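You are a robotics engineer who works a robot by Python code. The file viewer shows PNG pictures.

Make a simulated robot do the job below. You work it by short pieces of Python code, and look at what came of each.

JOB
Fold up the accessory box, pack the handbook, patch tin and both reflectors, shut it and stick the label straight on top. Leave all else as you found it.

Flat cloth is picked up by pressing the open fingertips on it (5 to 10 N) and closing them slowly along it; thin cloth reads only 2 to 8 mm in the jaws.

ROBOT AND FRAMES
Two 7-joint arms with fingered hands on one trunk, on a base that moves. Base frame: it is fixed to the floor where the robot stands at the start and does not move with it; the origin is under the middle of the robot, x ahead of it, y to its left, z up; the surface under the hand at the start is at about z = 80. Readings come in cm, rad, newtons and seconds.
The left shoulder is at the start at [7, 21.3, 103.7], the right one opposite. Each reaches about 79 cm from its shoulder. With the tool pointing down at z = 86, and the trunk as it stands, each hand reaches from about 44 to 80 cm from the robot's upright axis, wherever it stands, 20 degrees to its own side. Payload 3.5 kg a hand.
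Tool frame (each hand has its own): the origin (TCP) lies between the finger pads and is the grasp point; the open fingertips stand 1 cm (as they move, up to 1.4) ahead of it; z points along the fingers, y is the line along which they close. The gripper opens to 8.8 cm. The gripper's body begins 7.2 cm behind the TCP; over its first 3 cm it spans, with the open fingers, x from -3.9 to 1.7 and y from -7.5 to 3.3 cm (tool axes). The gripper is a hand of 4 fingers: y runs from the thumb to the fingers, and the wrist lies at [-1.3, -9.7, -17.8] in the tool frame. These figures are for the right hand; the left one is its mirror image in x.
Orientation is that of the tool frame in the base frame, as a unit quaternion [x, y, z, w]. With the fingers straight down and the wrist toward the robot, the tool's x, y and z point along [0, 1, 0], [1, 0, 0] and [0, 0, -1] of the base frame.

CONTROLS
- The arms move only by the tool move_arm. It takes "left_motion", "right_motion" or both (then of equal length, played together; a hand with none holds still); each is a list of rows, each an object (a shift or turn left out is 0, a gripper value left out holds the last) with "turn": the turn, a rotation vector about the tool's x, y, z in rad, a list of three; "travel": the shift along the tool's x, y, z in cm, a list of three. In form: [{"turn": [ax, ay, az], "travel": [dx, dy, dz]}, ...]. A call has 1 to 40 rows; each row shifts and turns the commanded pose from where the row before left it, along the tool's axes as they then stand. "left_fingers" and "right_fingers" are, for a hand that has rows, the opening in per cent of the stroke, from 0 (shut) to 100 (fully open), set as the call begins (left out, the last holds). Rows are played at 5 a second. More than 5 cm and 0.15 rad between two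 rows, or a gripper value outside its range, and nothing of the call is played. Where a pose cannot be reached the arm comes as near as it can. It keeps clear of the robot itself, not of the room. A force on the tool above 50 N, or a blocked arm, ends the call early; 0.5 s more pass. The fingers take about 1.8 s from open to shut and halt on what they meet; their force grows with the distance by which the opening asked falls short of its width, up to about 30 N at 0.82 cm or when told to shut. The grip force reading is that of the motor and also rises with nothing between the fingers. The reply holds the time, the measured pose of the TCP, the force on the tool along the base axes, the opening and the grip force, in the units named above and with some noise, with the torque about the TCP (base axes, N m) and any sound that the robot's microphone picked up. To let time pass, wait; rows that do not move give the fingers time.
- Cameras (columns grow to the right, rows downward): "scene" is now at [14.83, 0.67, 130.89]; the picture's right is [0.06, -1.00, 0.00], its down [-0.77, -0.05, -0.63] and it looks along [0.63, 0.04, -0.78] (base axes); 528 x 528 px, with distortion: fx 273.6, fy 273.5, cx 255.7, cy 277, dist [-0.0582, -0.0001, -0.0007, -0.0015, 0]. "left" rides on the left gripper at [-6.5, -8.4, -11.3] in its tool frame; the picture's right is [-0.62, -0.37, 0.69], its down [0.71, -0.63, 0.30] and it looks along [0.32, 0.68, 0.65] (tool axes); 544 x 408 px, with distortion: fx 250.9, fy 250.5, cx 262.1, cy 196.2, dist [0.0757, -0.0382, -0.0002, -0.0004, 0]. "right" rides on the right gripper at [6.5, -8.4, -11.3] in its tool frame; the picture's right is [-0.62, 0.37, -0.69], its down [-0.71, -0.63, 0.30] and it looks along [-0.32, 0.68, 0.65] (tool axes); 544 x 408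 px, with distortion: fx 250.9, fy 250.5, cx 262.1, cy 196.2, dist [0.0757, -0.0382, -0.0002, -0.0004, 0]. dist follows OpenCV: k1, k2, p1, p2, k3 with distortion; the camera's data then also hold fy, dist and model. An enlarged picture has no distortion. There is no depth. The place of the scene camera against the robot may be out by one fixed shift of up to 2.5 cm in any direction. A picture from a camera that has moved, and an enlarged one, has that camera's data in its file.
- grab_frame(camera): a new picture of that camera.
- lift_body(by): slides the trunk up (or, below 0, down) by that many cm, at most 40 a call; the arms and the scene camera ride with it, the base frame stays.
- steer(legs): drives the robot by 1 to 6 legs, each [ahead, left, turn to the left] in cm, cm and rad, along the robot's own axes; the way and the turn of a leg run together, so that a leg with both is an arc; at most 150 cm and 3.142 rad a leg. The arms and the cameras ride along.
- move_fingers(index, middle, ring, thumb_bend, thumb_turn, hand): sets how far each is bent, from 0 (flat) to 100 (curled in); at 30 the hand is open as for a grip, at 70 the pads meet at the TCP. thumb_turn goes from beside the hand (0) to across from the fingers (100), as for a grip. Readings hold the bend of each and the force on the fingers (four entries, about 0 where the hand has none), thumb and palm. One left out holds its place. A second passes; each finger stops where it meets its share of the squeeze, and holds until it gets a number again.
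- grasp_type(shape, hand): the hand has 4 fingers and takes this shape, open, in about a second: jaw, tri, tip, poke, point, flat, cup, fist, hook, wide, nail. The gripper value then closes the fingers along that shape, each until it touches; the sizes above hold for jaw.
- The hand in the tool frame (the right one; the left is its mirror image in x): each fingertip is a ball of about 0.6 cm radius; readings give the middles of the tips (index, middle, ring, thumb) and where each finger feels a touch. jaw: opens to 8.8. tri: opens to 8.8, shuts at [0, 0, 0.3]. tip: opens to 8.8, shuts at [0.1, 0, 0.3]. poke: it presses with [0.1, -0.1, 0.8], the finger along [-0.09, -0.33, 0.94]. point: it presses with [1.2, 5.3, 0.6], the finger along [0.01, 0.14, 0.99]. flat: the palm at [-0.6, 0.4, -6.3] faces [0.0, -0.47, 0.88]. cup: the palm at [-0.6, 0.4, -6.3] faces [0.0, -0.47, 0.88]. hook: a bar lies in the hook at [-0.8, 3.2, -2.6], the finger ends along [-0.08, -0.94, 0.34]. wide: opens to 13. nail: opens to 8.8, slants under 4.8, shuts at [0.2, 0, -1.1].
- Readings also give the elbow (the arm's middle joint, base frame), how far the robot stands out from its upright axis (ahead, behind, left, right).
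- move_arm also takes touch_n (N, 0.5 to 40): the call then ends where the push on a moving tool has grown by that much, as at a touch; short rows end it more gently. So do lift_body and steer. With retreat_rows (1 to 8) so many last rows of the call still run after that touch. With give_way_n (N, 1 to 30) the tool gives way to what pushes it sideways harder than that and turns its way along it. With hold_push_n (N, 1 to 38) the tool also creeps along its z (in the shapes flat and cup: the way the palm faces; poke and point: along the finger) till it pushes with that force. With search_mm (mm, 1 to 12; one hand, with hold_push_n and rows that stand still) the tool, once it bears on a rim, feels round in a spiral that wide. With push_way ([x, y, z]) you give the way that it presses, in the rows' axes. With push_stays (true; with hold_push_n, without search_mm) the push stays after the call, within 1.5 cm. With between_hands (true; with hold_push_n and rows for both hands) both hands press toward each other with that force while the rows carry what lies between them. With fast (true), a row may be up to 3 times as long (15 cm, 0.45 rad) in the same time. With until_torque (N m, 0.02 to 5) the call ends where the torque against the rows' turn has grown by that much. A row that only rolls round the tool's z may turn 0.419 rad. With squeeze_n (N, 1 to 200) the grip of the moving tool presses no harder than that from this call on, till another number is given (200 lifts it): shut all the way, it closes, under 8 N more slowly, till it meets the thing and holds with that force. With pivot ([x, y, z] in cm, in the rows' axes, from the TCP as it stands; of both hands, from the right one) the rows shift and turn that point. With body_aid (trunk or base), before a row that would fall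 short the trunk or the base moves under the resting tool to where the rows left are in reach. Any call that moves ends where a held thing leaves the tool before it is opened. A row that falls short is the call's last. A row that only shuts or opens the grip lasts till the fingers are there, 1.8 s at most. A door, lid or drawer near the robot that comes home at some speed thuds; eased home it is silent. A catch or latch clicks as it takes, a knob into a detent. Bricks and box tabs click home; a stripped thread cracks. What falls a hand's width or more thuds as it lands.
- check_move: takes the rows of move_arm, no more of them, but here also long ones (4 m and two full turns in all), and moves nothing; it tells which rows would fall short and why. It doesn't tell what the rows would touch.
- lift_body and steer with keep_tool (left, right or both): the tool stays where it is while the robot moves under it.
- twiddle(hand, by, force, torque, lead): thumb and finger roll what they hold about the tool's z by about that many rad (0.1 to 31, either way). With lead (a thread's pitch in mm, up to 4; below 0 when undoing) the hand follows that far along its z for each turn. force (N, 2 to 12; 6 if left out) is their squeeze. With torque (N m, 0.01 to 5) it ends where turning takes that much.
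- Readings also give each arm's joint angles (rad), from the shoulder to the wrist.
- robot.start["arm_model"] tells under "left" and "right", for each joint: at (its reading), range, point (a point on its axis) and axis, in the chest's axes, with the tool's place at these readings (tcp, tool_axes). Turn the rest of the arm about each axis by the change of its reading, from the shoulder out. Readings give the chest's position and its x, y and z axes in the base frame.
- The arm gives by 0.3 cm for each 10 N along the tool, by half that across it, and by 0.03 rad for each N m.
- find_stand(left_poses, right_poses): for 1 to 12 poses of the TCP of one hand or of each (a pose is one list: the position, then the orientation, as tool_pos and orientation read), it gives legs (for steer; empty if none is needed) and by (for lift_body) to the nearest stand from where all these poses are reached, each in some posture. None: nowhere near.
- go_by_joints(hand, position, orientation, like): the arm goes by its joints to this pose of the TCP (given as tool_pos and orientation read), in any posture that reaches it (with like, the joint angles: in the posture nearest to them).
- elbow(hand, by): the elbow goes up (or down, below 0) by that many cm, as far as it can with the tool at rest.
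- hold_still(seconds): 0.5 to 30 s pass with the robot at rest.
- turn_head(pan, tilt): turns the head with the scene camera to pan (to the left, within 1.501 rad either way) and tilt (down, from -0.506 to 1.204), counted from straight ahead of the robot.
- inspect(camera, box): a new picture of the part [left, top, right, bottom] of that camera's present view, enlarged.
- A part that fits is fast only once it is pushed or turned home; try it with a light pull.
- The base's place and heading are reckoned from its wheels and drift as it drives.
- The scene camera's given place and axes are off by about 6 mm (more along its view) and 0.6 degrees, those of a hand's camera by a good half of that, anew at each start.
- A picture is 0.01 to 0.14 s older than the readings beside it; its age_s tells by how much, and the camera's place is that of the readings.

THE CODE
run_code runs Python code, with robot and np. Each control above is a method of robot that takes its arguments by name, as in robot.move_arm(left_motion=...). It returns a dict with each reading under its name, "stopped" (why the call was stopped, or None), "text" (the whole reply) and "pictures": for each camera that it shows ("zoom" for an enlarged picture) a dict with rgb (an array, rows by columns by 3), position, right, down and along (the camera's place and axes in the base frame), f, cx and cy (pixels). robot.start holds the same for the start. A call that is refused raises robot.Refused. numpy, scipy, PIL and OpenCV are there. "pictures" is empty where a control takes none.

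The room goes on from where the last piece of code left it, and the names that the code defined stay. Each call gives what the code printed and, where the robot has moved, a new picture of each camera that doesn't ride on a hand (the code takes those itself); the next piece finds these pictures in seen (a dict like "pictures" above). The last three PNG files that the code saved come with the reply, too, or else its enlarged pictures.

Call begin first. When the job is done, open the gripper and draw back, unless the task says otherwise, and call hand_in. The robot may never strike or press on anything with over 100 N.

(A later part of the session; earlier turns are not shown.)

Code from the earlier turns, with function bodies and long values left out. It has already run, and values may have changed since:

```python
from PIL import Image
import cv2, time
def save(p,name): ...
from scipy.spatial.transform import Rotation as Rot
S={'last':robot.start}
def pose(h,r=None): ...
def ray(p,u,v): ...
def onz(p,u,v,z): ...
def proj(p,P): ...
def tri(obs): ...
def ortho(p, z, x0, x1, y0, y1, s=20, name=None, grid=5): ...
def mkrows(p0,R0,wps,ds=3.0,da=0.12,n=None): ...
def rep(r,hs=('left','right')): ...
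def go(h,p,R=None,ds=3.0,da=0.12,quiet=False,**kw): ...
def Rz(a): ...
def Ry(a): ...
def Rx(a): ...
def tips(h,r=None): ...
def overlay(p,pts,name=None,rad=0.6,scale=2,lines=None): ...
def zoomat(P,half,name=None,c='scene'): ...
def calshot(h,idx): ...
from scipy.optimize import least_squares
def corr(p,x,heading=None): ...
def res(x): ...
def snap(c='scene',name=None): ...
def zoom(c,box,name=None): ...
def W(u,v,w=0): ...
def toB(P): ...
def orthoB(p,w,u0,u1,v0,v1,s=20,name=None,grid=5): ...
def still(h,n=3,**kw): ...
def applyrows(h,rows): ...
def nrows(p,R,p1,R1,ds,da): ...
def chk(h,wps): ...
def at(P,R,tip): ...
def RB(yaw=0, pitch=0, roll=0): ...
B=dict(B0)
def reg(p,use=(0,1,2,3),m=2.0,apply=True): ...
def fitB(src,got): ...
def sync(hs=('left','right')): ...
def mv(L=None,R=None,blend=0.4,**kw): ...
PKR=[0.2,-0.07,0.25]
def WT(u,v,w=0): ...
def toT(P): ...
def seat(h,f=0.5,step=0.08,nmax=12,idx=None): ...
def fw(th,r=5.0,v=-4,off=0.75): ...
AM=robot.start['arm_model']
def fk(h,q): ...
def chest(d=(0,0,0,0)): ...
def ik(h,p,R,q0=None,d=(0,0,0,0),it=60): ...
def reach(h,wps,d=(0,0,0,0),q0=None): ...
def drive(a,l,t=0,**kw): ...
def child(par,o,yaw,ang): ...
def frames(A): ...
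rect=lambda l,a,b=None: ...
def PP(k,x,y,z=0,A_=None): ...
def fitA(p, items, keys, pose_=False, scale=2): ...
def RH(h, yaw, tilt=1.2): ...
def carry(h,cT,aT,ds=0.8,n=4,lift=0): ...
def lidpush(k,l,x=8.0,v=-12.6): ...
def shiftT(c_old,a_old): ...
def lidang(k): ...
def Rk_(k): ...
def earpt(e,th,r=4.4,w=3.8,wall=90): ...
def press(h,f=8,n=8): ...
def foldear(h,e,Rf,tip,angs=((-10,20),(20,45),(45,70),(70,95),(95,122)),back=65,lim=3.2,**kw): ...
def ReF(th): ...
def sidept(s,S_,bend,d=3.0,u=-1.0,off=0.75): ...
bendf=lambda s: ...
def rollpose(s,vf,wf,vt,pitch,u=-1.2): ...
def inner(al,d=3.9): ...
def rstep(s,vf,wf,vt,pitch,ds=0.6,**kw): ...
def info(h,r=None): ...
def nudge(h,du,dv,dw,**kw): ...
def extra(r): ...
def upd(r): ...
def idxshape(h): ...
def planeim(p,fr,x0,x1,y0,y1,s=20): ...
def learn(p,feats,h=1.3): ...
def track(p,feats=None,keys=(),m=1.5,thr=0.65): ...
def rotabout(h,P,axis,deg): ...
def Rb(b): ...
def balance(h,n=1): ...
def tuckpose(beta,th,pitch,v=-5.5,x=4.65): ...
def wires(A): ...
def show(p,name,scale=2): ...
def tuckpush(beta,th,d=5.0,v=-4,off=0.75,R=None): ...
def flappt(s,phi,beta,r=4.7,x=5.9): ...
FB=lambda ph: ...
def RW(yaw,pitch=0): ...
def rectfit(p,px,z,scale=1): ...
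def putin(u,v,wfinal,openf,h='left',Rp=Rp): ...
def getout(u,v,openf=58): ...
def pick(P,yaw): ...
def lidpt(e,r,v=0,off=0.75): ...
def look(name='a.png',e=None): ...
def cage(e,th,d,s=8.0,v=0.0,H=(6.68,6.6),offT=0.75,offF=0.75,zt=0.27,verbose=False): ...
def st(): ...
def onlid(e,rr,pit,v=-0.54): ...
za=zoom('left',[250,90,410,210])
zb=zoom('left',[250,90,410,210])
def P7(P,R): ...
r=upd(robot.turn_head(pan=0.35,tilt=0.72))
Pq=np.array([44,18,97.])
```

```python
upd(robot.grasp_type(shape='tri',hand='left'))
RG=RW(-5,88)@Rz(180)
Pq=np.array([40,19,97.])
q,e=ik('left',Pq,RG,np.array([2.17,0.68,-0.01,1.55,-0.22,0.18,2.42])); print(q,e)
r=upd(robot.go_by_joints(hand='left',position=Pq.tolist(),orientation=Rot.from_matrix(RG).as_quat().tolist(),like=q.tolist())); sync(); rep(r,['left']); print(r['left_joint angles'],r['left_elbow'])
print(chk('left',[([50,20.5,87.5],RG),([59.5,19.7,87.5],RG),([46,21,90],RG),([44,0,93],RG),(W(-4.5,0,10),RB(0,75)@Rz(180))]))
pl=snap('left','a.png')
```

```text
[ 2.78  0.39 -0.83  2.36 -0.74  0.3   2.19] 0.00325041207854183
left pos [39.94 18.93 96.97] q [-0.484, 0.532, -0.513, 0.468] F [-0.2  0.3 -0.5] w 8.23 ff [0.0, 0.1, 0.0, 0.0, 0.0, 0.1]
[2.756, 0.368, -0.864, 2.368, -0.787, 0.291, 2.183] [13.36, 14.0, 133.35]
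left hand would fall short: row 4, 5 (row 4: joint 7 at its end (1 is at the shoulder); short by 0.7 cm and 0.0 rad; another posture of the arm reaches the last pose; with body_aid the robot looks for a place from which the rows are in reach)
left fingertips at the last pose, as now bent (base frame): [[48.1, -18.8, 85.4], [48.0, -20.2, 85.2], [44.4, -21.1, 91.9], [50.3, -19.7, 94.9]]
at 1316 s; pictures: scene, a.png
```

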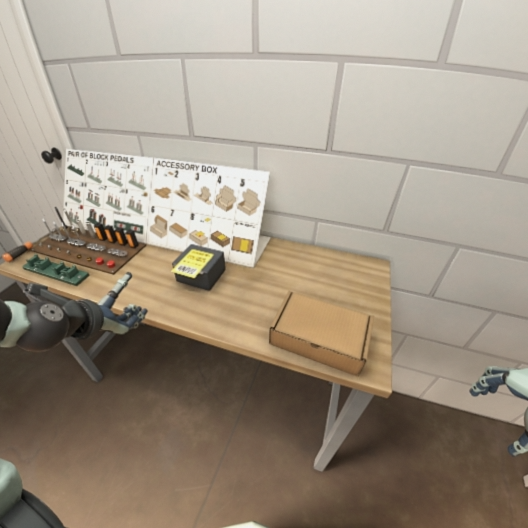

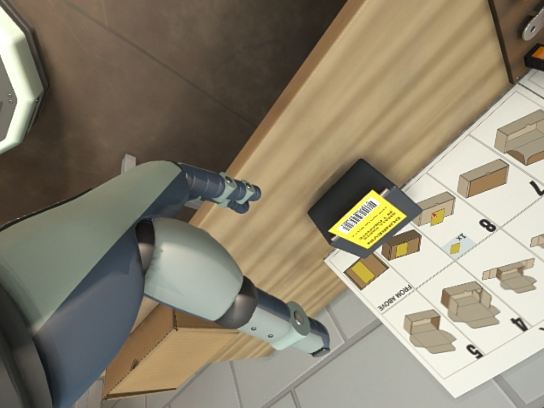

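```python
r=upd(robot.turn_head(pan=-0.9,tilt=0.75)); ps=snap('scene','a.png')
r=upd(robot.turn_head(pan=0.35,tilt=0.72))
RP=RB(0,75)@Rz(180)
for d in [(0,0,0,0),(0,-10,0,0),(0,-20,0,0),(0,-30,0,0),(-5,-10,0,0),(-5,-20,0,0),(0,-10,-10,0),(0,-20,-10,0),(0,-20,10,0)]:
    e,q=reach('left',[(W(-4.5,0,12),RP),(W(-4.5,0,9),RP),(W(-12,0,9),RP)],d,np.array([2.17,0.68,-0.01,1.55,-0.22,0.18,2.42])); print(d,e,q)
```

```text
(0, 0, 0, 0) [1.9, 0.0, 5.1] [1.53 0.36 1.62 1.97 1.45 0.66 2.95]
(0, -10, 0, 0) [0.0, 0.0, 2.7] [1.53 0.69 1.63 2.22 1.45 0.64 2.92]
(0, -20, 0, 0) [0.0, 0.0, 0.0] [2.5  0.35 0.17 2.37 0.24 0.51 2.91]
(0, -30, 0, 0) [0.0, 0.0, 0.0] [ 2.64  0.61 -0.18  2.29  0.03  0.36  2.46]
(-5, -10, 0, 0) [0.0, 0.0, 0.0] [1.87 0.54 1.21 2.08 1.17 0.53 2.98]
(-5, -20, 0, 0) [0.0, 0.0, 0.0] [2.44 0.34 0.21 2.18 0.24 0.38 2.88]
(0, -10, -10, 0) [0.0, 0.0, 3.8] [2.25 0.67 1.19 2.24 1.15 0.18 2.96]
(0, -20, -10, 0) [0.0, 0.0, 0.0] [2.88 0.32 0.17 2.39 0.28 0.15 2.97]
(0, -20, 10, 0) [0.0, 0.0, 0.0] [2.11 0.38 0.19 2.22 0.13 0.75 2.77]
at 1319 s; pictures: scene, a.png
```

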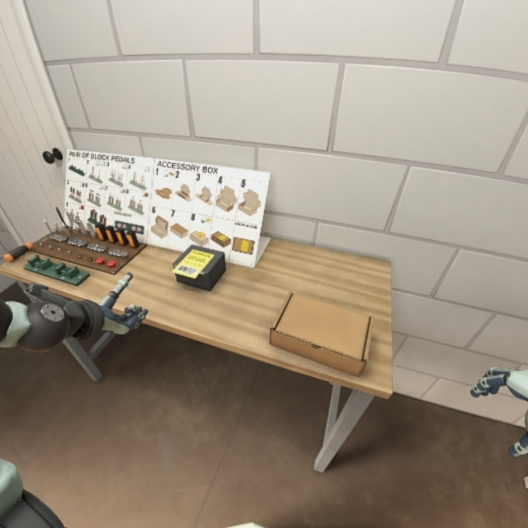

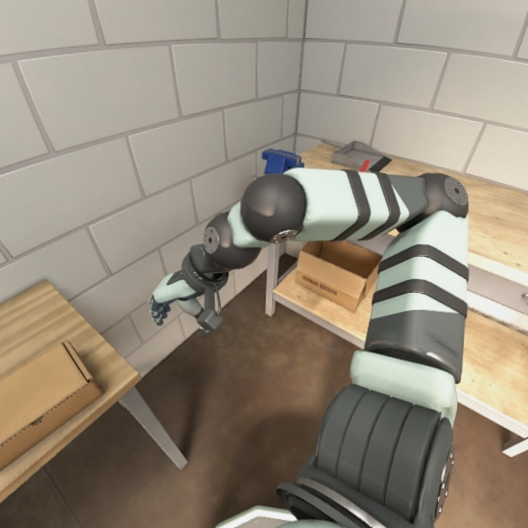

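```python
print('bench legs',onz(ps,270,316,0),onz(ps,508,455,0),'table leg',onz(ps,182,466,0))
print(S['last']['right_elbow'],S['last']['stands out'])
r=mv(L=[([48,20.6,90],RG),([51.5,20.3,87.5],RG)],lf=40,ds=2)
r=upd(robot.hold_still(seconds=0.5)); print(r['left_fingertips'],r['left_width'])
pl=snap('left','a.png')
zs=zoomat([61,20,87],32,'b.png')
```

```text
bench legs [  60.66 -124.37    0.  ] [ -74.87 -117.88    0.  ] table leg [ 46.24 -33.07   0.  ]
[4.61, -67.68, 119.69] [46.1, 26.5, 48.9, 55.2]
left pos [51.57 20.44 87.51] q [-0.486, 0.528, -0.514, 0.47] F [ 0.1 -0.5 -0.1] w 3.43 ff [0.0, 0.0, 0.1, 0.1, 0.0, 0.0]
   err left [0.07 0.14 0.01] B [-7.16 40.09  7.46]
[[-0.67, 2.34, 0.28], [0.77, 2.38, 0.29], [2.19, -0.66, -4.6], [-0.02, -2.38, 0.3]] 3.43
at 1322 s; pictures: scene, a.png, b.png
```

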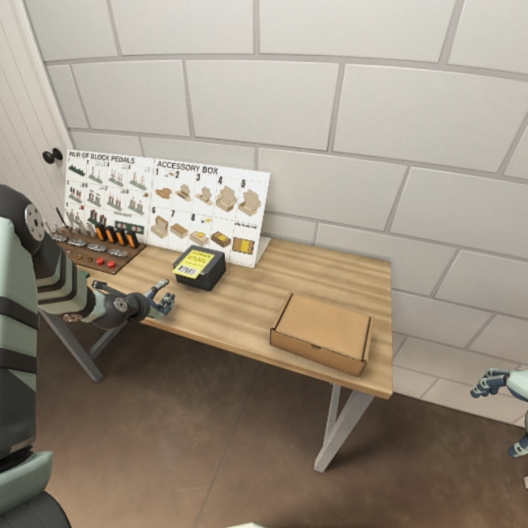

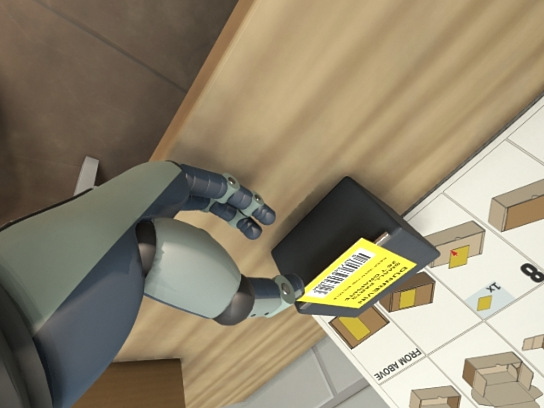

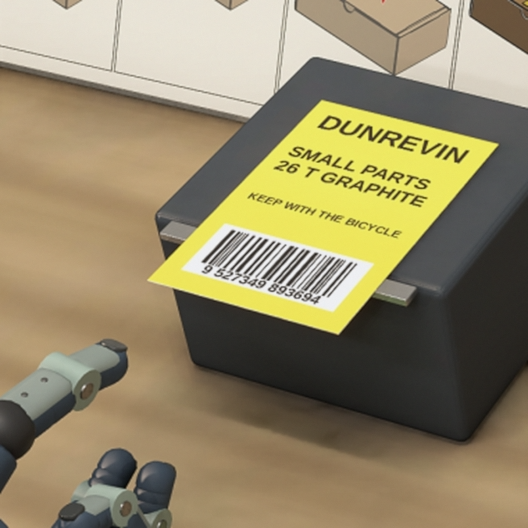

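```python
zl=zoom('left',[280,215,440,335],'a.png')
print(zl['rgb'].shape)
```

```text
(410, 544, 3)
at 1322 s; pictures: a.png
```

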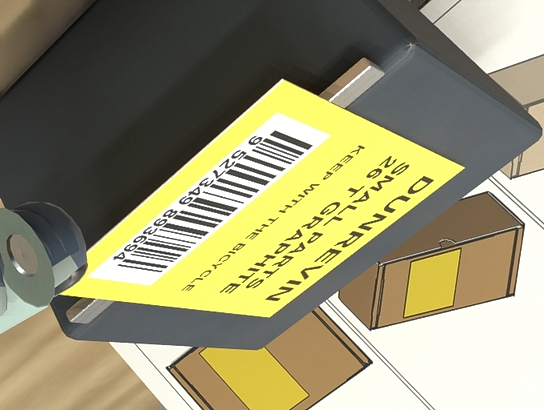

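```python
c={'NL':((147,281),(282,79)),'NR':((339,335),(58,293)),'FL':((322,100),(465,168)),'FR':((499,144),(270,318)),'barL':((160,234),(374,65))}
LP={}
for k,(a,b) in c.items():
    X,e=tri([(zs,*a),(zl,*b)]); LP[k]=X; print(k,X,np.round(e,2))
for zz in (87.2,87.45):
    print(zz); rectfit(zs,[c[k][0] for k in ('FL','FR','NR','NL')],zz); rectfit(zl,[c[k][1] for k in ('FL','FR','NR','NL')],zz)
print(onz(zs,408,296,87.1),onz(zs,160,234,87.1))
```

```text
NL [57.99 22.93 88.14] [0.01 0.01]
NR [57.68 15.56 88.09] [0.2 0.2]
FL [69.25 21.98 88.22] [0.01 0.01]
FR [68.68 14.5  88.2 ] [0.02 0.02]
barL [60.53 23.91 88.05] [0.05 0.05]
87.2
[64.38 19.38 87.2 ] w 7.69 l 11.59 ang -4.5
[66.16 17.63 87.2 ] w 8.36 l 12.57 ang -3.8
87.45
[64.11 19.2  87.45] w 7.65 l 11.54 ang -4.5
[65.49 17.91 87.45] w 8.13 l 12.23 ang -3.8
[60.94 14.68 87.1 ] [61.46 24.64 87.1 ]
at 1322 s; pictures: none, as the robot has not moved
```

```python
for bot,top in (((465,441),(441,292)),((194,363),(158,214))):
    Pb=onz(zs,*bot,80.15)
    zzs=np.arange(85,90,0.02); dd=[np.linalg.norm(onz(zs,*top,z_)[:2]-Pb[:2]) for z_ in zzs]; print(Pb,zzs[np.argmin(dd)],min(dd))
r=mv(L=[([51,21,85.0],RW(-5,110)@Rz(180))],ds=1.5,da=0.08)
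pl=snap('left','a.png'); print(pl['position'])
uv=proj(pl,[[63,19,87.7]])[0]
zl2=zoom('left',[uv[0]-80,uv[1]-60,uv[0]+80,uv[1]+60],'b.png')
print(proj(pl,tips('left')))
```

```text
[61.23 13.48 80.15] 87.35999999999953 0.04877073709224572
[62.11 25.1  80.15] 87.39999999999952 0.06950449390911762
left pos [51.08 21.01 85.41] q [0.388, -0.422, 0.606, -0.552] F [-2.6 -1.5 11.2] w 3.27 ff [0.1, 10.5, 0.0, 0.0, 0.1, 0.0]
   err left [0.08 0.01 0.41] B [-7.72 40.6   5.36]
[38.34 28.66 89.56]
[[267.17 207.74]
 [257.14 227.04]
 [186.24 261.47]
 [292.9  273.63]]
at 1324 s; pictures: scene, a.png, b.png
```

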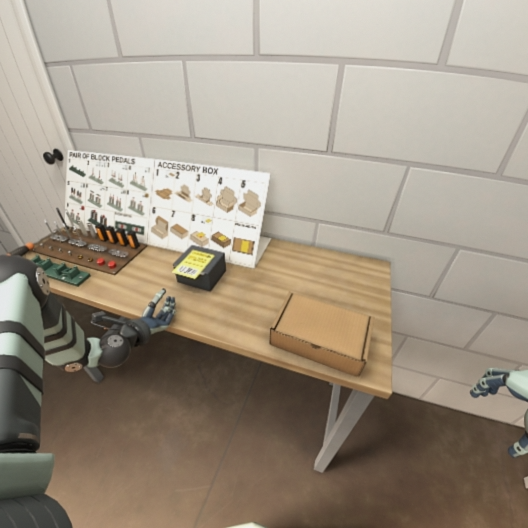

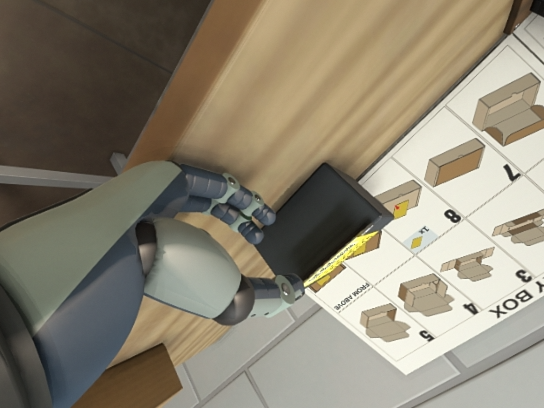

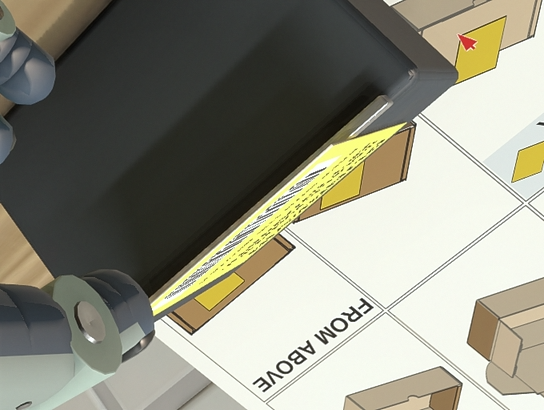

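```python
r=mv(L=[([51.3,20.6,87.0],RW(-5,108)@Rz(180)),([51.5,20.3,87.8],RG)],ds=1.5,da=0.08)
for k,b in (('NL',(332,144)),('FL',(406,121)),('barL',(387,96))):
    print(k,tri([(zs,*c[k][0]),(zl2,*b)]),tri([(zl,*c[k][1]),(zl2,*b)]))
pl=snap('left'); uv=proj(pl,tips('left')); print(uv)
zt=zoom('left',[200,170,340,320]); overlay(zt,tips('left'),'a.png')
```

```text
left pos [51.44 20.37 87.91] q [-0.482, 0.531, -0.515, 0.469] F [ 0.7 -0.6  0.3] w 3.47 ff [0.0, 0.0, 0.1, 0.1, 0.0, 0.0]
   err left [-0.06  0.07  0.11] B [-7.28 40.01  7.86]
NL (array([58.06, 22.94, 87.95]), [0.1005905700630493, 0.10059057006305337]) (array([58.64, 22.72, 87.83]), [0.016700067703819172, 0.016700067703825747])
FL (array([69.37, 22.  , 88.  ]), [0.112554257862605, 0.11255425786257257]) (array([70.52, 21.69, 87.85]), [0.02493500145230147, 0.024935001452300338])
barL (array([60.69, 23.98, 87.75]), [0.10058242309340386, 0.10058242309340472]) (array([61.72, 23.69, 87.58]), [4.150834488304641e-05, 4.1508344866416616e-05])
[[268.61 209.4 ]
 [256.45 223.81]
 [187.28 264.4 ]
 [295.1  276.38]]
at 1325 s; pictures: scene, a.png
```

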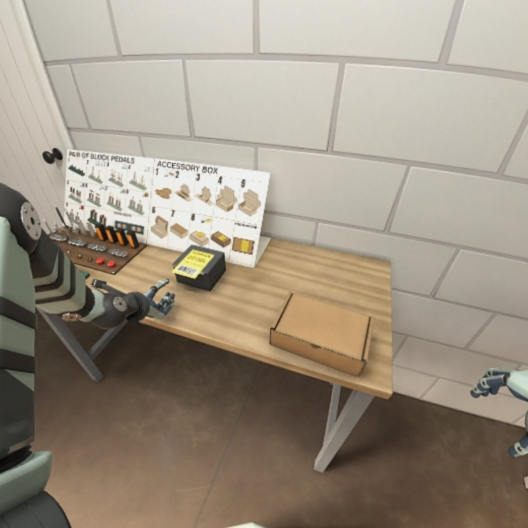

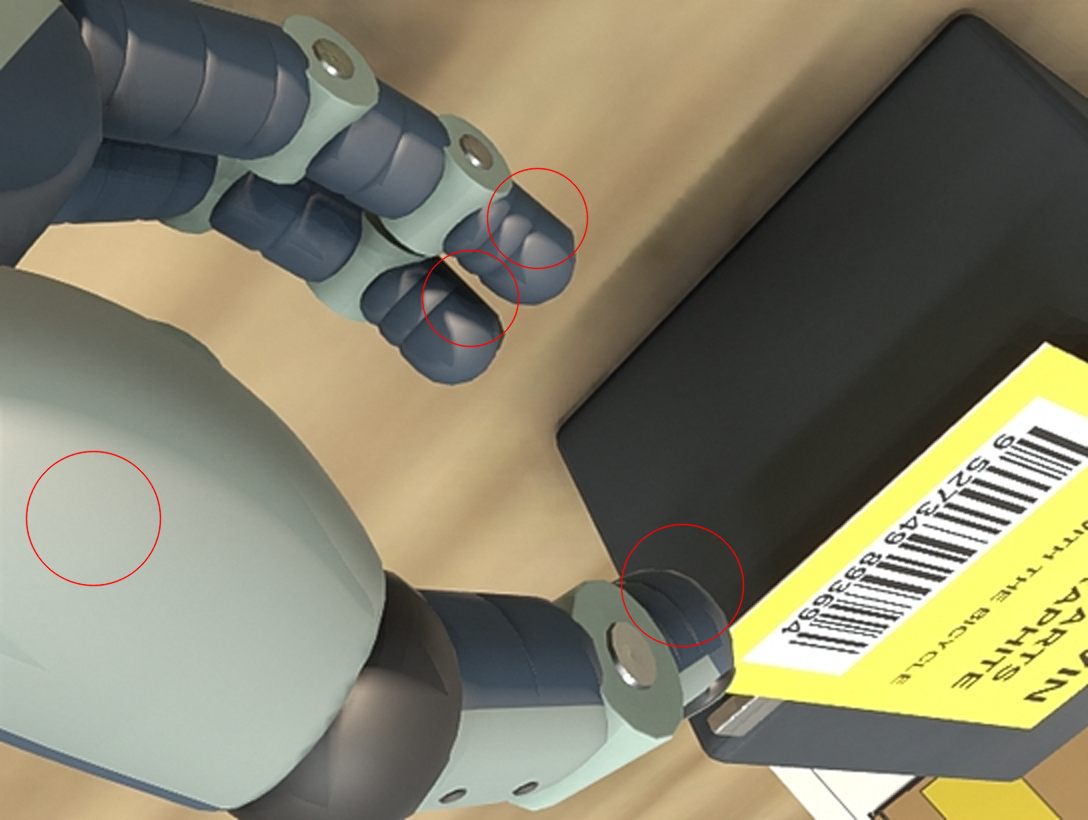

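```python
RG=RW(-4.5,90)@Rz(180)
PG=np.array([59.1,19.5,87.6]); dG=RG[:,2]
r=mv(L=[(PG-4*dG,RG)],ds=1.5)
r=mv(L=[(PG,RG)],ds=0.5,touch_n=2)
r=still('left',4,fingers=18); print(tips('left'),r['left_finger forces'],r['left_width'])
zt=zoom('left',[200,150,400,300],'a.png')
zs2=zoomat([60,20,87],24,'b.png')
```

```text
left pos [55.23 19.79 87.61] q [-0.479, 0.521, -0.519, 0.48] F [0.2 0.4 0.4] w 3.47 ff [0.1, 0.0, 0.1, 0.0, 0.0, 0.1]
   err left [ 0.12 -0.02  0.01] B [-3.44 39.93  7.56]
left pos [59.15 19.44 87.76] q [-0.479, 0.52, -0.52, 0.479] F [-0.1  0.5  0.5] w 3.47 ff [0.0, 0.1, 0.1, 0.1, 0.1, 0.1]
   err left [ 0.05 -0.06  0.16] B [ 0.49 40.09  7.71]
[[59.64 20.16 86.4 ]
 [59.57 18.67 86.34]
 [54.4  17.63 88.42]
 [59.36 19.42 89.13]] [0.0, 0.0, 0.0, 0.0, 0.1, 0.0] 1.48
at 1330 s; pictures: scene, a.png, b.png
```

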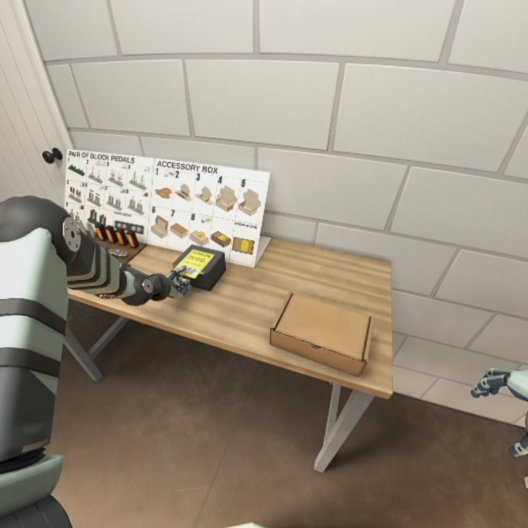

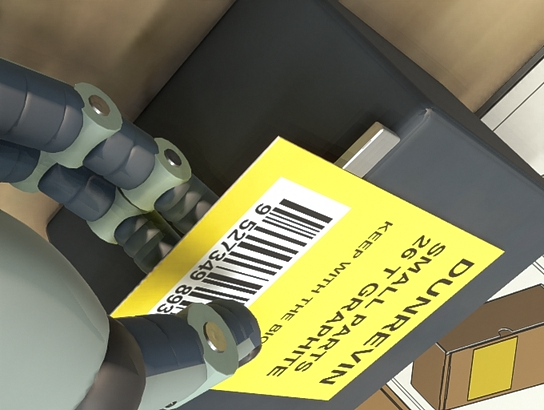

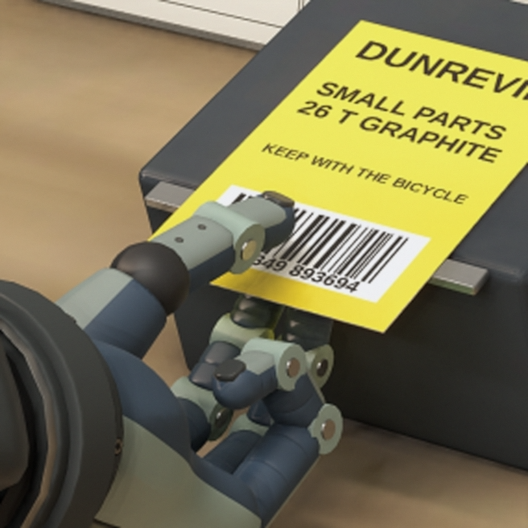

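```python
r=mv(L=[(PG+[0,0,-0.05],RG)],quiet=True,blend=0)
r=still('left',8,fingers=0,squeeze_n=7); rep(r,['left']); print(tips('left'),r.get('left_touch'),r['left_mean force'])
zt=zoom('left',[200,150,400,300],'a.png')
zs2=zoomat([62,20,87],32,'b.png')
```

```text
left pos [59.07 19.5  87.46] q [-0.482, 0.518, -0.517, 0.482] F [-0.2 -0.2 -0.9] w 0.02 ff [3.4, 3.1, 0.1, 0.1, 6.5, 0.0]
[[59.45 20.21 87.21]
 [59.37 18.71 87.11]
 [53.5  17.77 87.93]
 [59.22 19.48 88.  ]] [[-0.84, -0.23, 0.3], [0.76, -0.01, 0.34], None, [-0.07, -0.16, 0.24]] [-0.03, -0.13, 0.19]
at 1333 s; pictures: scene, a.png, b.png
```

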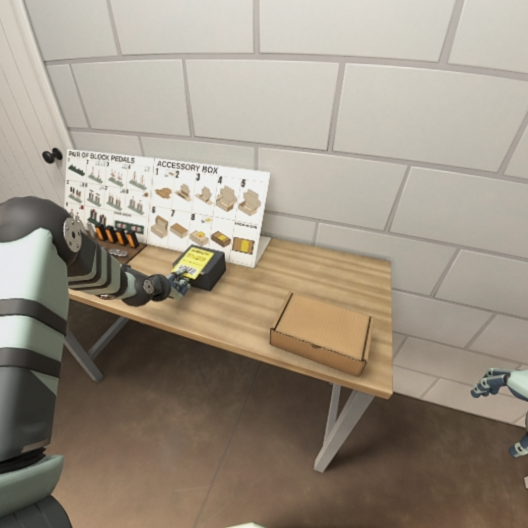

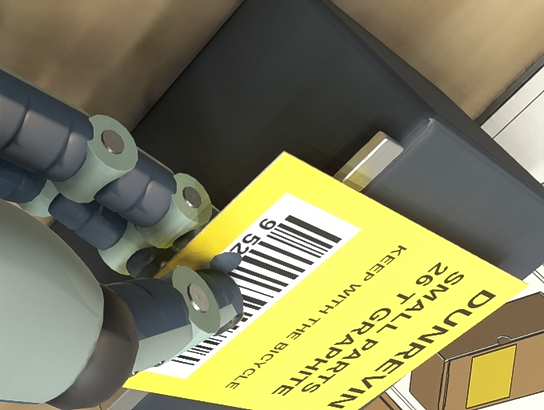

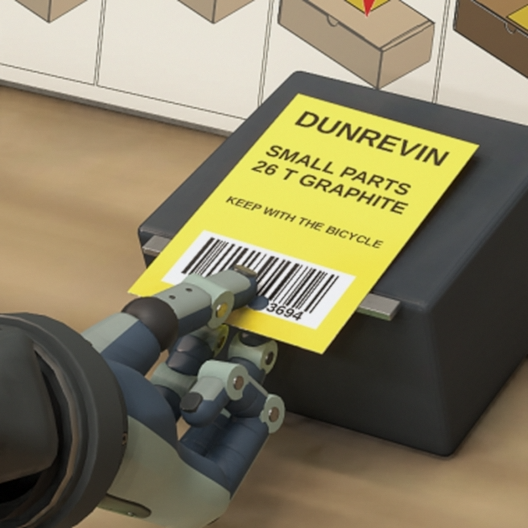

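```python
r=mv(L=[(PG-1.5*dG+[0,0,1.0],RG),(PG-4*dG+[0,0,2.5],RG)],ds=0.4,touch_n=4)
print(tips('left'),r.get('left_touch'))
zt=zoom('left',[200,150,440,330],'a.png')
zs2=zoomat([60,20,89],32,'b.png')
```

```text
left pos [54.97 19.77 90.24] q [-0.482, 0.518, -0.517, 0.482] F [-0.1  0.5 -0.2] w 0.02 ff [3.3, 3.1, 0.1, 0.0, 6.5, 0.0]
   err left [-0.14 -0.04  0.14] B [-3.7  39.87 10.19]
[[55.35 20.48 89.99]
 [55.27 18.98 89.89]
 [49.37 18.1  90.68]
 [55.12 19.75 90.78]] [[-0.8, -0.19, 0.34], [0.76, -0.15, 0.26], None, [0.01, -0.15, 0.28]]
at 1336 s; pictures: scene, a.png, b.png
```

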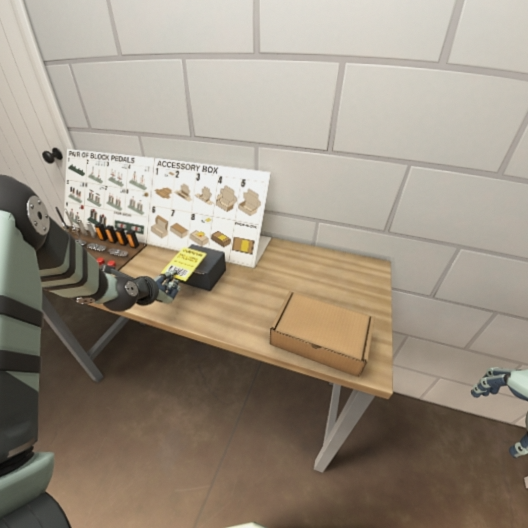

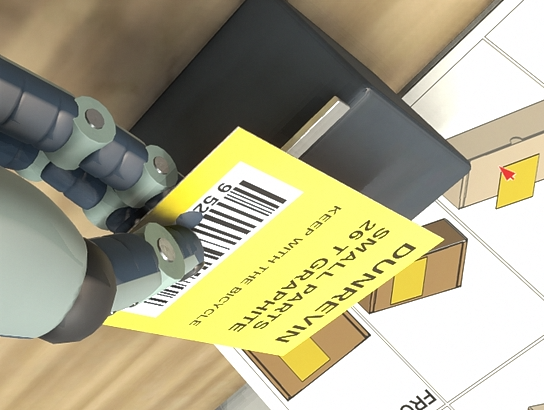

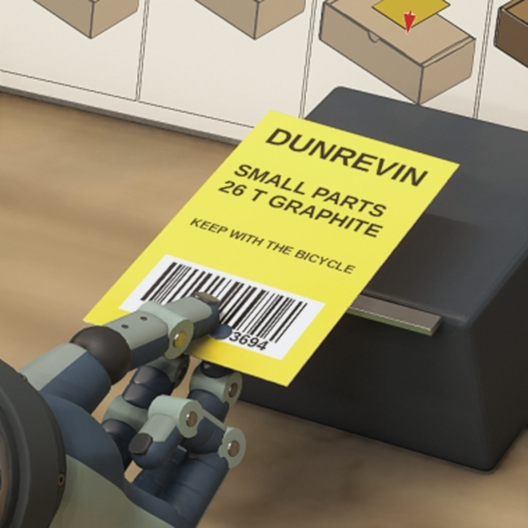

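```python
r=mv(L=[([50,20,92],RG)],ds=1.5)
zb=zoom('scene',[196,225,262,262],'a.png')
zb2=zoom('scene',[226,230,260,258],'b.png')
```

```text
left pos [49.99 19.97 92.18] q [-0.482, 0.518, -0.517, 0.482] F [ 0.4  0.4 -0.5] w 0.02 ff [3.3, 3.2, 0.0, 0.0, 6.5, 0.0]
   err left [-0.01 -0.03  0.18] B [-8.66 39.42 12.13]
at 1337 s; pictures: scene, a.png, b.png
```

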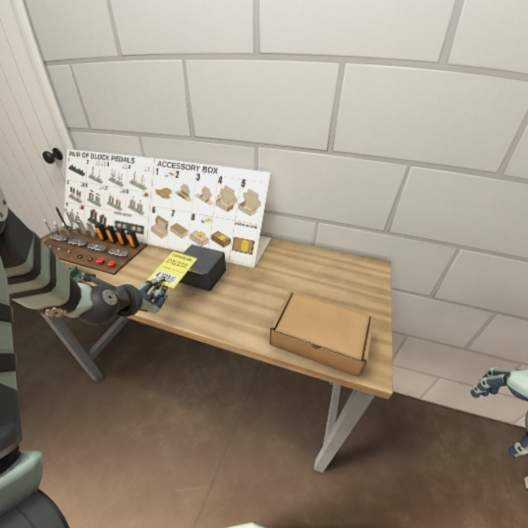

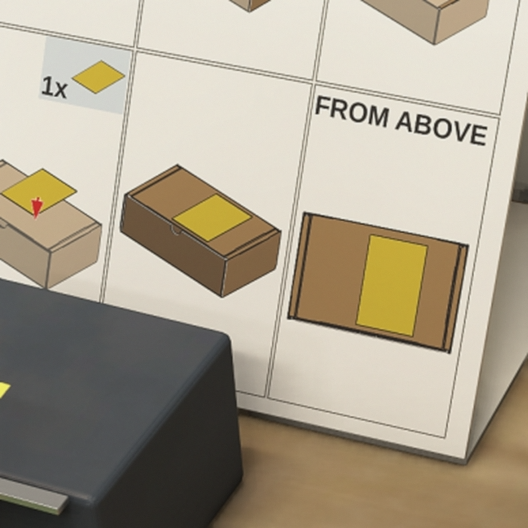

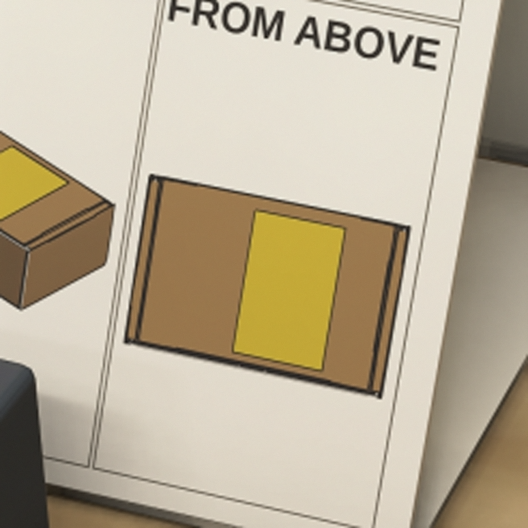

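```python
Hm=cv2.getPerspectiveTransform(np.float32([(151,175),(410,227),(381,396),(125,341)]),np.float32([(6.83,11.03),(6.83,-11.03),(-6.85,-11.03),(-6.85,11.03)]))
Q=cv2.perspectiveTransform(np.float32([[(255,210),(346,228),(323,371),(233,351)]]),Hm)[0]; print(Q,Q.mean(0))
r=mv(L=[([49,17,94],RG)],ds=1.5)
print(pose('right')[0])
r=mv(R=[(pose('right')[0]+[6,8,2],RW(30))])
drive(-1,-27)
r=upd(robot.turn_head(pan=0.5,tilt=0.8)); rep(r)
p=zoomat(W(0,0,6),80); track(p,thr=0.6); show(p,'a.png')
zt=zoom('left',[200,150,440,330],'b.png')
```

```text
[[ 5.72  1.87]
 [ 5.75 -5.85]
 [-5.86 -5.94]
 [-5.8   1.79]] [-0.05 -2.03]
left pos [49.12 17.12 94.12] q [-0.482, 0.518, -0.516, 0.482] F [-0.6 -0.7  0.2] w 0.02 ff [3.3, 3.2, 0.0, 0.0, 6.4, 0.0]
   err left [0.12 0.12 0.12] B [-9.16 36.48 14.07]
[ 31.29 -44.23  99.9 ]
right pos [ 37.35 -36.22 101.92] q [0.501, 0.866, -0.003, -0.001] F [ 0.1  1.1 -0.6] w 6.88 ff [0.1, 0.0, 0.0, 0.0, 0.0, 0.1]
   err right [0.06 0.01 0.02] B [-13.88 -17.93  21.87]
base [-9.59, -45.44, -0.045] None
left pos [46.38 -9.84 94.09] q [-0.483, 0.517, -0.515, 0.483] F [ 0.   0.6 -0.9] w 0.02 ff [3.0, 3.3, 0.1, 0.1, 6.3, 0.0]
right pos [ 34.85 -63.14 101.95] q [0.498, 0.867, -0.001, -0.001] F [-0.3  0.3  0.6] w 6.88 ff [0.0, 0.1, 0.0, 0.1, 0.0, 0.1]
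F 5.9 0 0.22 -0.25 -0.45 | F 0.3 10.4 0.73 0.0 0.1 | F 0.3 -10.4 0.96 -0.15 -0.7 | F 6.3 10.4 0.31 -0.25 0.0 | F 6.3 -10.4 0.51 -1.5 0.95 | 
{} {'c': array([ 53.4 , -19.96,  80.05]), 'a': np.float64(-6.756138495754968)} res 0.24
at 1344 s; pictures: scene, a.png, b.png
```

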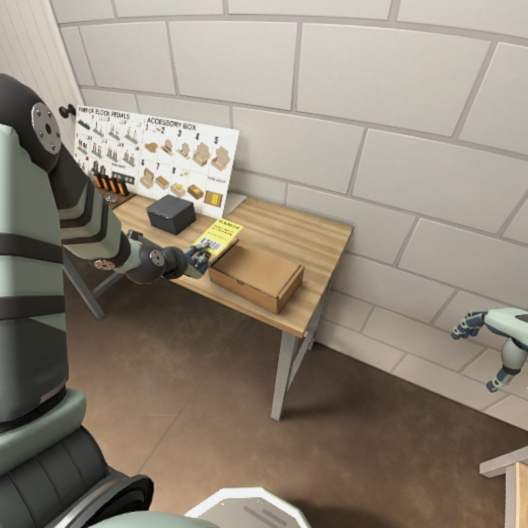

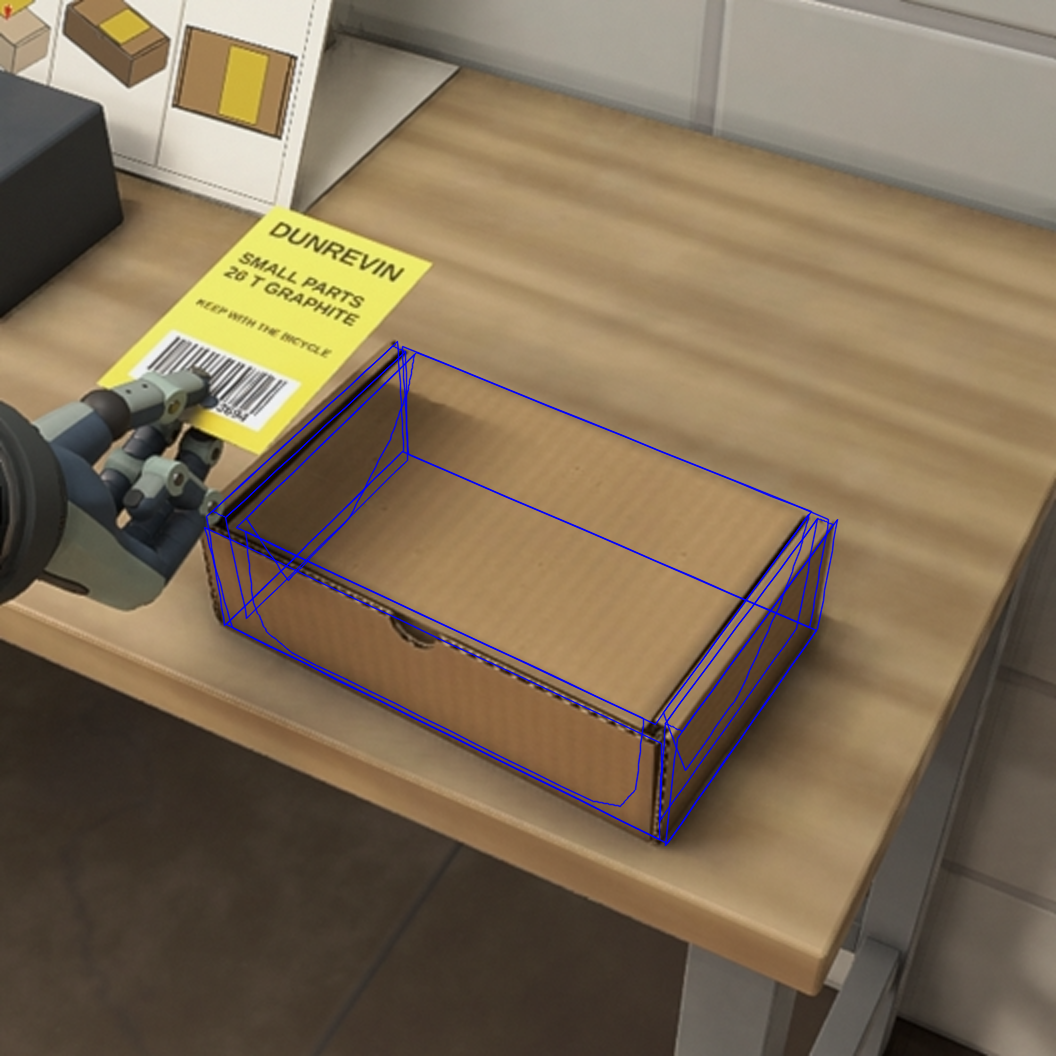

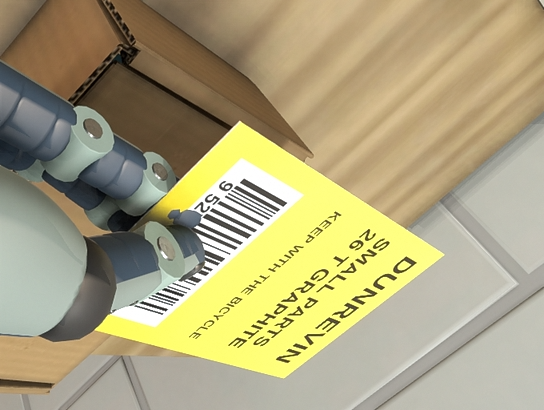

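```python
RP=RB(0,70)@Rz(180)
qL=np.array(S['last']['left_joint angles']); qR=np.array(S['last']['right_joint angles'])
def marg(h,q):
    lim=np.array(AM[h]['range']); return np.minimum(q-lim[:,0],lim[:,1]-q).min()
res=[]
for dx in (0,4,8):
  for dy in (-4,0,4):
    for dz in (0,8):
      for dyaw in (0,12,24):
        d=(dx,dy,dz,dyaw)
        eL,q1=reach('left',[(W(-4.6,-1.5,12),RP),(W(-4.6,-1.5,8.9),RP),(W(-9,-1.5,9),RP)],d,qL)
        eR,q2=reach('right',[at(W(5.3,-1.5,11),RB(55,15),PKR),at(W(5.3,-1.5,7.3),RB(55,15),PKR)],d,qR)
        res.append((max(eL+eR),-min(marg('left',q1),marg('right',q2)),d,q1.round(2),q2.round(2)))
res.sort(key=lambda x:(x[0]>0.1,x[1]))
for x in res[:8]: print(x)
```

```text
(0.0, np.float64(-0.22679665682331374), (8, -4, 8, 24), array([ 2.2 , -0.15, -0.  ,  1.99, -0.29,  0.34,  2.78]), array([ 1.64,  0.07,  0.94,  1.12,  0.31,  0.26, -0.89]))
(0.0, np.float64(-0.17474915970895433), (8, -4, 0, 24), array([ 2.47, -0.18, -0.02,  2.08, -0.35,  0.17,  2.83]), array([ 1.82,  0.1 ,  0.99,  1.23,  0.44,  0.2 , -0.81]))
(0.0, np.float64(-0.17133297276838722), (8, 0, 8, 12), array([ 2.24, -0.07, -0.08,  2.2 , -0.28,  0.52,  2.83]), array([ 1.6 , -0.13,  0.95,  0.97,  0.28,  0.14, -0.97]))
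(0.0, np.float64(-0.16311066956214137), (4, -4, 8, 24), array([ 2.16, -0.17,  0.02,  1.83, -0.26,  0.23,  2.84]), array([ 1.58,  0.03,  0.94,  0.88,  0.29,  0.1 , -0.96]))
(0.0, np.float64(-0.15126165817450138), (8, -4, 0, 12), array([ 2.51, -0.02, -0.23,  2.26, -0.38,  0.27,  2.73]), array([ 1.74, -0.25,  1.  ,  0.85,  0.41,  0.  , -0.88]))
(0.0, np.float64(-0.1305106619613947), (0, 4, 8, 12), array([2.14, 0.09, 0.31, 1.91, 0.16, 0.31, 2.87]), array([ 1.47, -0.18,  0.93,  0.48,  0.23, -0.21, -1.11]))
(0.0, np.float64(-0.1296691959296017), (8, 0, 0, 12), array([ 2.53, -0.13, -0.12,  2.3 , -0.33,  0.32,  2.87]), array([ 1.79, -0.09,  1.01,  1.09,  0.4 ,  0.1 , -0.89]))
(0.0, np.float64(-0.12609327112509083), (4, 0, 0, 24), array([ 2.41, -0.08,  0.27,  1.95, -0.02,  0.1 ,  2.88]), array([ 1.81,  0.22,  0.98,  1.21,  0.39,  0.13, -0.92]))
at 1344 s; pictures: none, as the robot has not moved
```

```python
r=upd(robot.lift_body(by=5)); sync()
drive(7,-2,0); drive(0,0,np.radians(20))
r=upd(robot.turn_head(pan=0.25,tilt=0.88)); rep(r)
p=zoomat(W(0,0,6),64); save(p,'b.png'); show(p,'a.png')
zt=zoom('left',[200,150,440,330],'c.png')
```

```text
base [-2.71, -47.89, -0.047] None
base [-2.67, -48.18, 0.321] None
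left pos [36.83  5.25 99.12] q [0.568, -0.423, 0.421, -0.567] F [-0.2  0.1  0. ] w 0.02 ff [3.9, 2.8, 0.0, 0.0, 6.8, 0.1]
right pos [ 44.92 -48.7  106.84] q [0.335, 0.942, -0.001, -0.001] F [-0.3 -0.2 -0.8] w 6.88 ff [0.1, 0.0, 0.1, 0.0, 0.0, 0.1]
at 1351 s; pictures: scene, b.png, a.png, c.png
```

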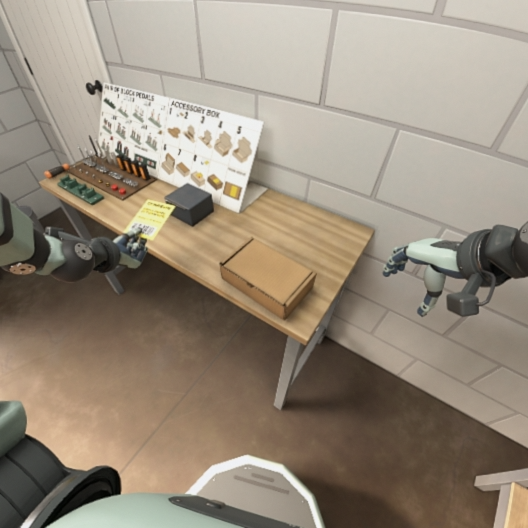

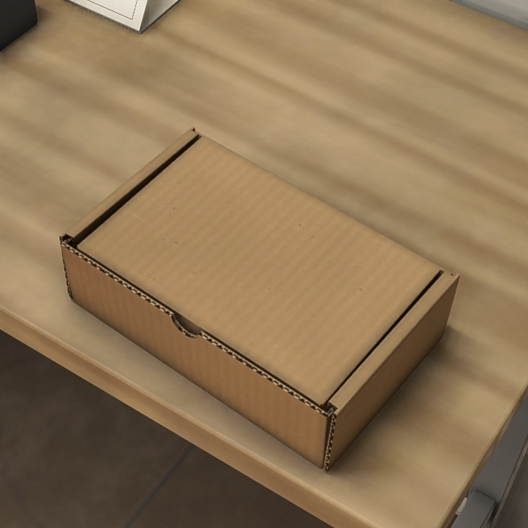

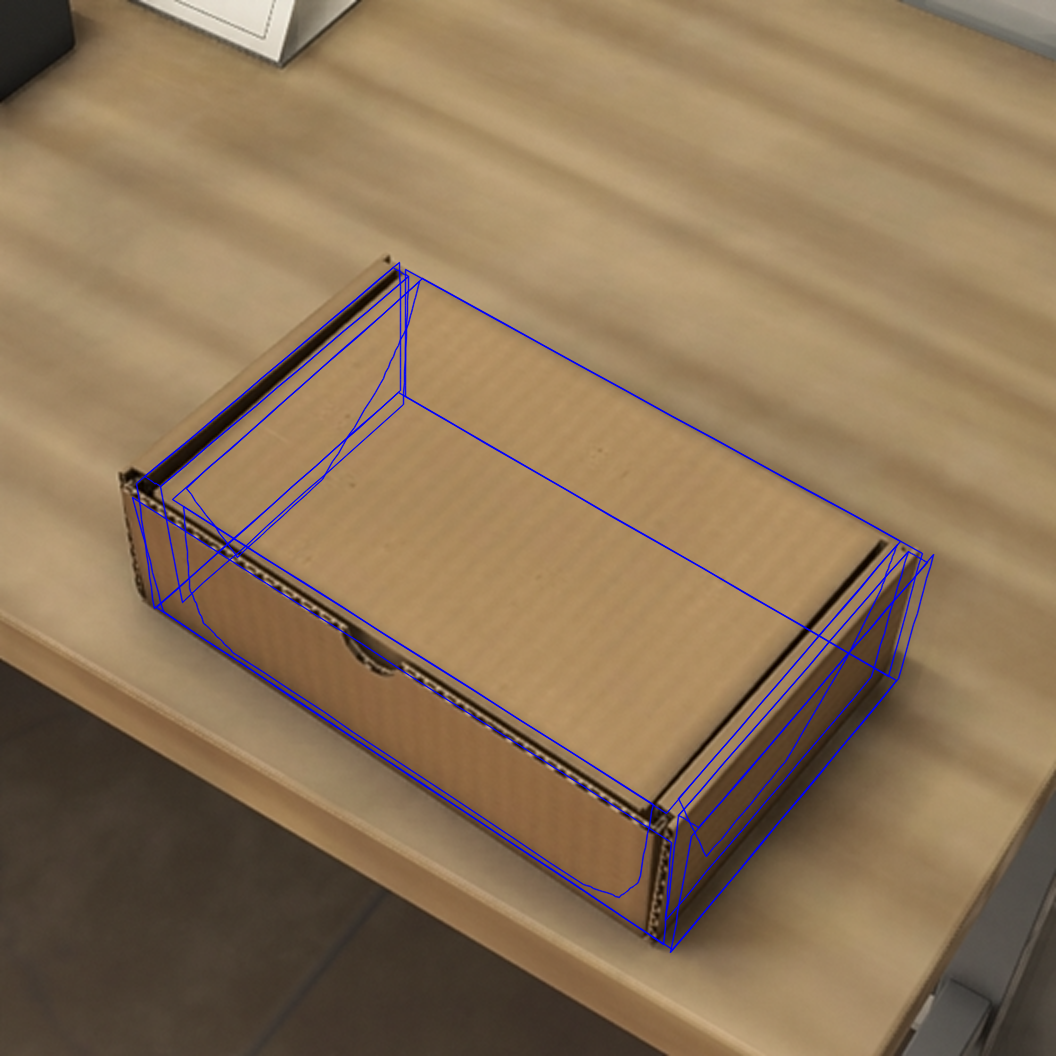

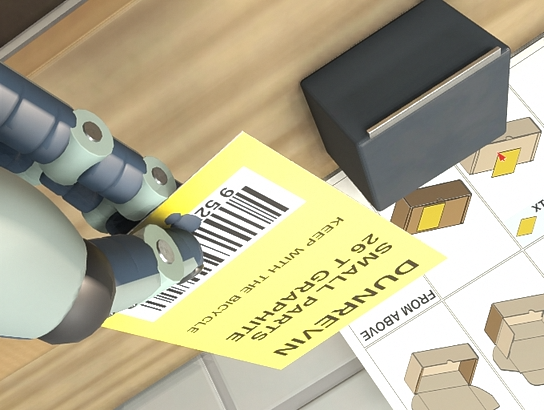

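```python
cs=[onz(p,202,136,86.78),onz(p,441,272,86.78),onz(p,324,405,86.4),onz(p,78,248,86.4)]
cs=np.array(cs); e1=(cs[0]-cs[1]+cs[3]-cs[2])/2; e2=(cs[0]-cs[3]+cs[1]-cs[2])/2
print(cs,np.linalg.norm(e1[:2]),np.linalg.norm(e2[:2]),np.degrees(np.arctan2(e1[1],e1[0]))-90,np.degrees(np.arctan2(e2[1],e2[0])))
B['a']=(np.degrees(np.arctan2(e1[1],e1[0]))-90)*0.7+0.3*np.degrees(np.arctan2(e2[1],e2[0]))
cc=cs.mean(0); B['c']=np.array([cc[0],cc[1],80.05])-Rz(B['a'])@np.array([0.16,0,0]); print(B)
show(p,'a.png')
def ymask(p):
    im=np.asarray(p['rgb']).astype(np.float32); R_,G_,B_=im[...,0],im[...,1],im[...,2]
    return (G_-B_)/(G_+1), (G_/(R_+1)), G_
LW,LL=7.66,11.55
LC=np.array([[LL/2,LW/2,0],[LL/2,-LW/2,0],[-LL/2,-LW/2,0],[-LL/2,LW/2,0]])  # FL FR NR NL
def labfit(obs,x0):
    # obs: list of (pic, idx, u, v, weight)
    def res(x):
        Rm=Rot.from_euler('ZYX',x[3:],degrees=True).as_matrix(); o=[]
        for q,i,u,v,w in obs:
            P=x[:3]+Rm@LC[i]; d=np.linalg.norm(P-q['position'])
            o+=list(w*(proj(q,[P])[0]-[u-.5,v-.5])*d/q['f'])
        return np.array(o)
    s=least_squares(res,x0); x=s.x; Rm=Rot.from_euler('ZYX',x[3:],degrees=True).as_matrix()
    print('label c',toB(x[:3]),'yaw rel %.1f pitch(down+) %.1f roll %.1f'%(x[3]-B['a'],x[4],x[5]),'res',np.abs(s.fun).max().round(2))
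    print('  corners',[toB(x[:3]+Rm@c_).round(2).tolist() for c_ in LC])
    return x
p0,R0=pose('left')
xl=labfit([(zt,0,446,258,1),(zt,1,281,370,1),(zt,3,243,131,1),(zt,2,97,325,.3)],np.r_[p0+R0[:,2]*4.8,16,-8,0])
def inhand(x):
    p0,R0=pose('left'); Rm=Rot.from_euler('ZYX',x[3:],degrees=True).as_matrix(); return R0.T@(x[:3]-p0),R0.T@Rm
print(inhand(xl))
```

```text
[[ 60.98 -10.45  86.78]
 [ 58.33 -30.05  86.78]
 [ 45.69 -28.44  86.4 ]
 [ 48.    -9.07  86.4 ]] 19.64140616613282 12.898684951564485 -7.247428975246265 -6.640735595415178
{'c': array([ 53.09, -19.48,  80.05]), 'a': np.float64(-7.0654209612969385)}
label c [-13.93  23.59  19.75] yaw rel 21.4 pitch(down+) -7.1 roll 2.8 res 0.41
  corners [[-10.02, 29.23, 20.65], [-7.18, 22.12, 20.27], [-17.85, 17.94, 18.85], [-20.69, 25.05, 19.23]]
(array([ 1.16, -0.7 ,  5.22]), array([[ 0.04, -1.  ,  0.04],
       [-0.13, -0.05, -0.99],
       [ 0.99,  0.04, -0.13]]))
at 1351 s; pictures: a.png
```

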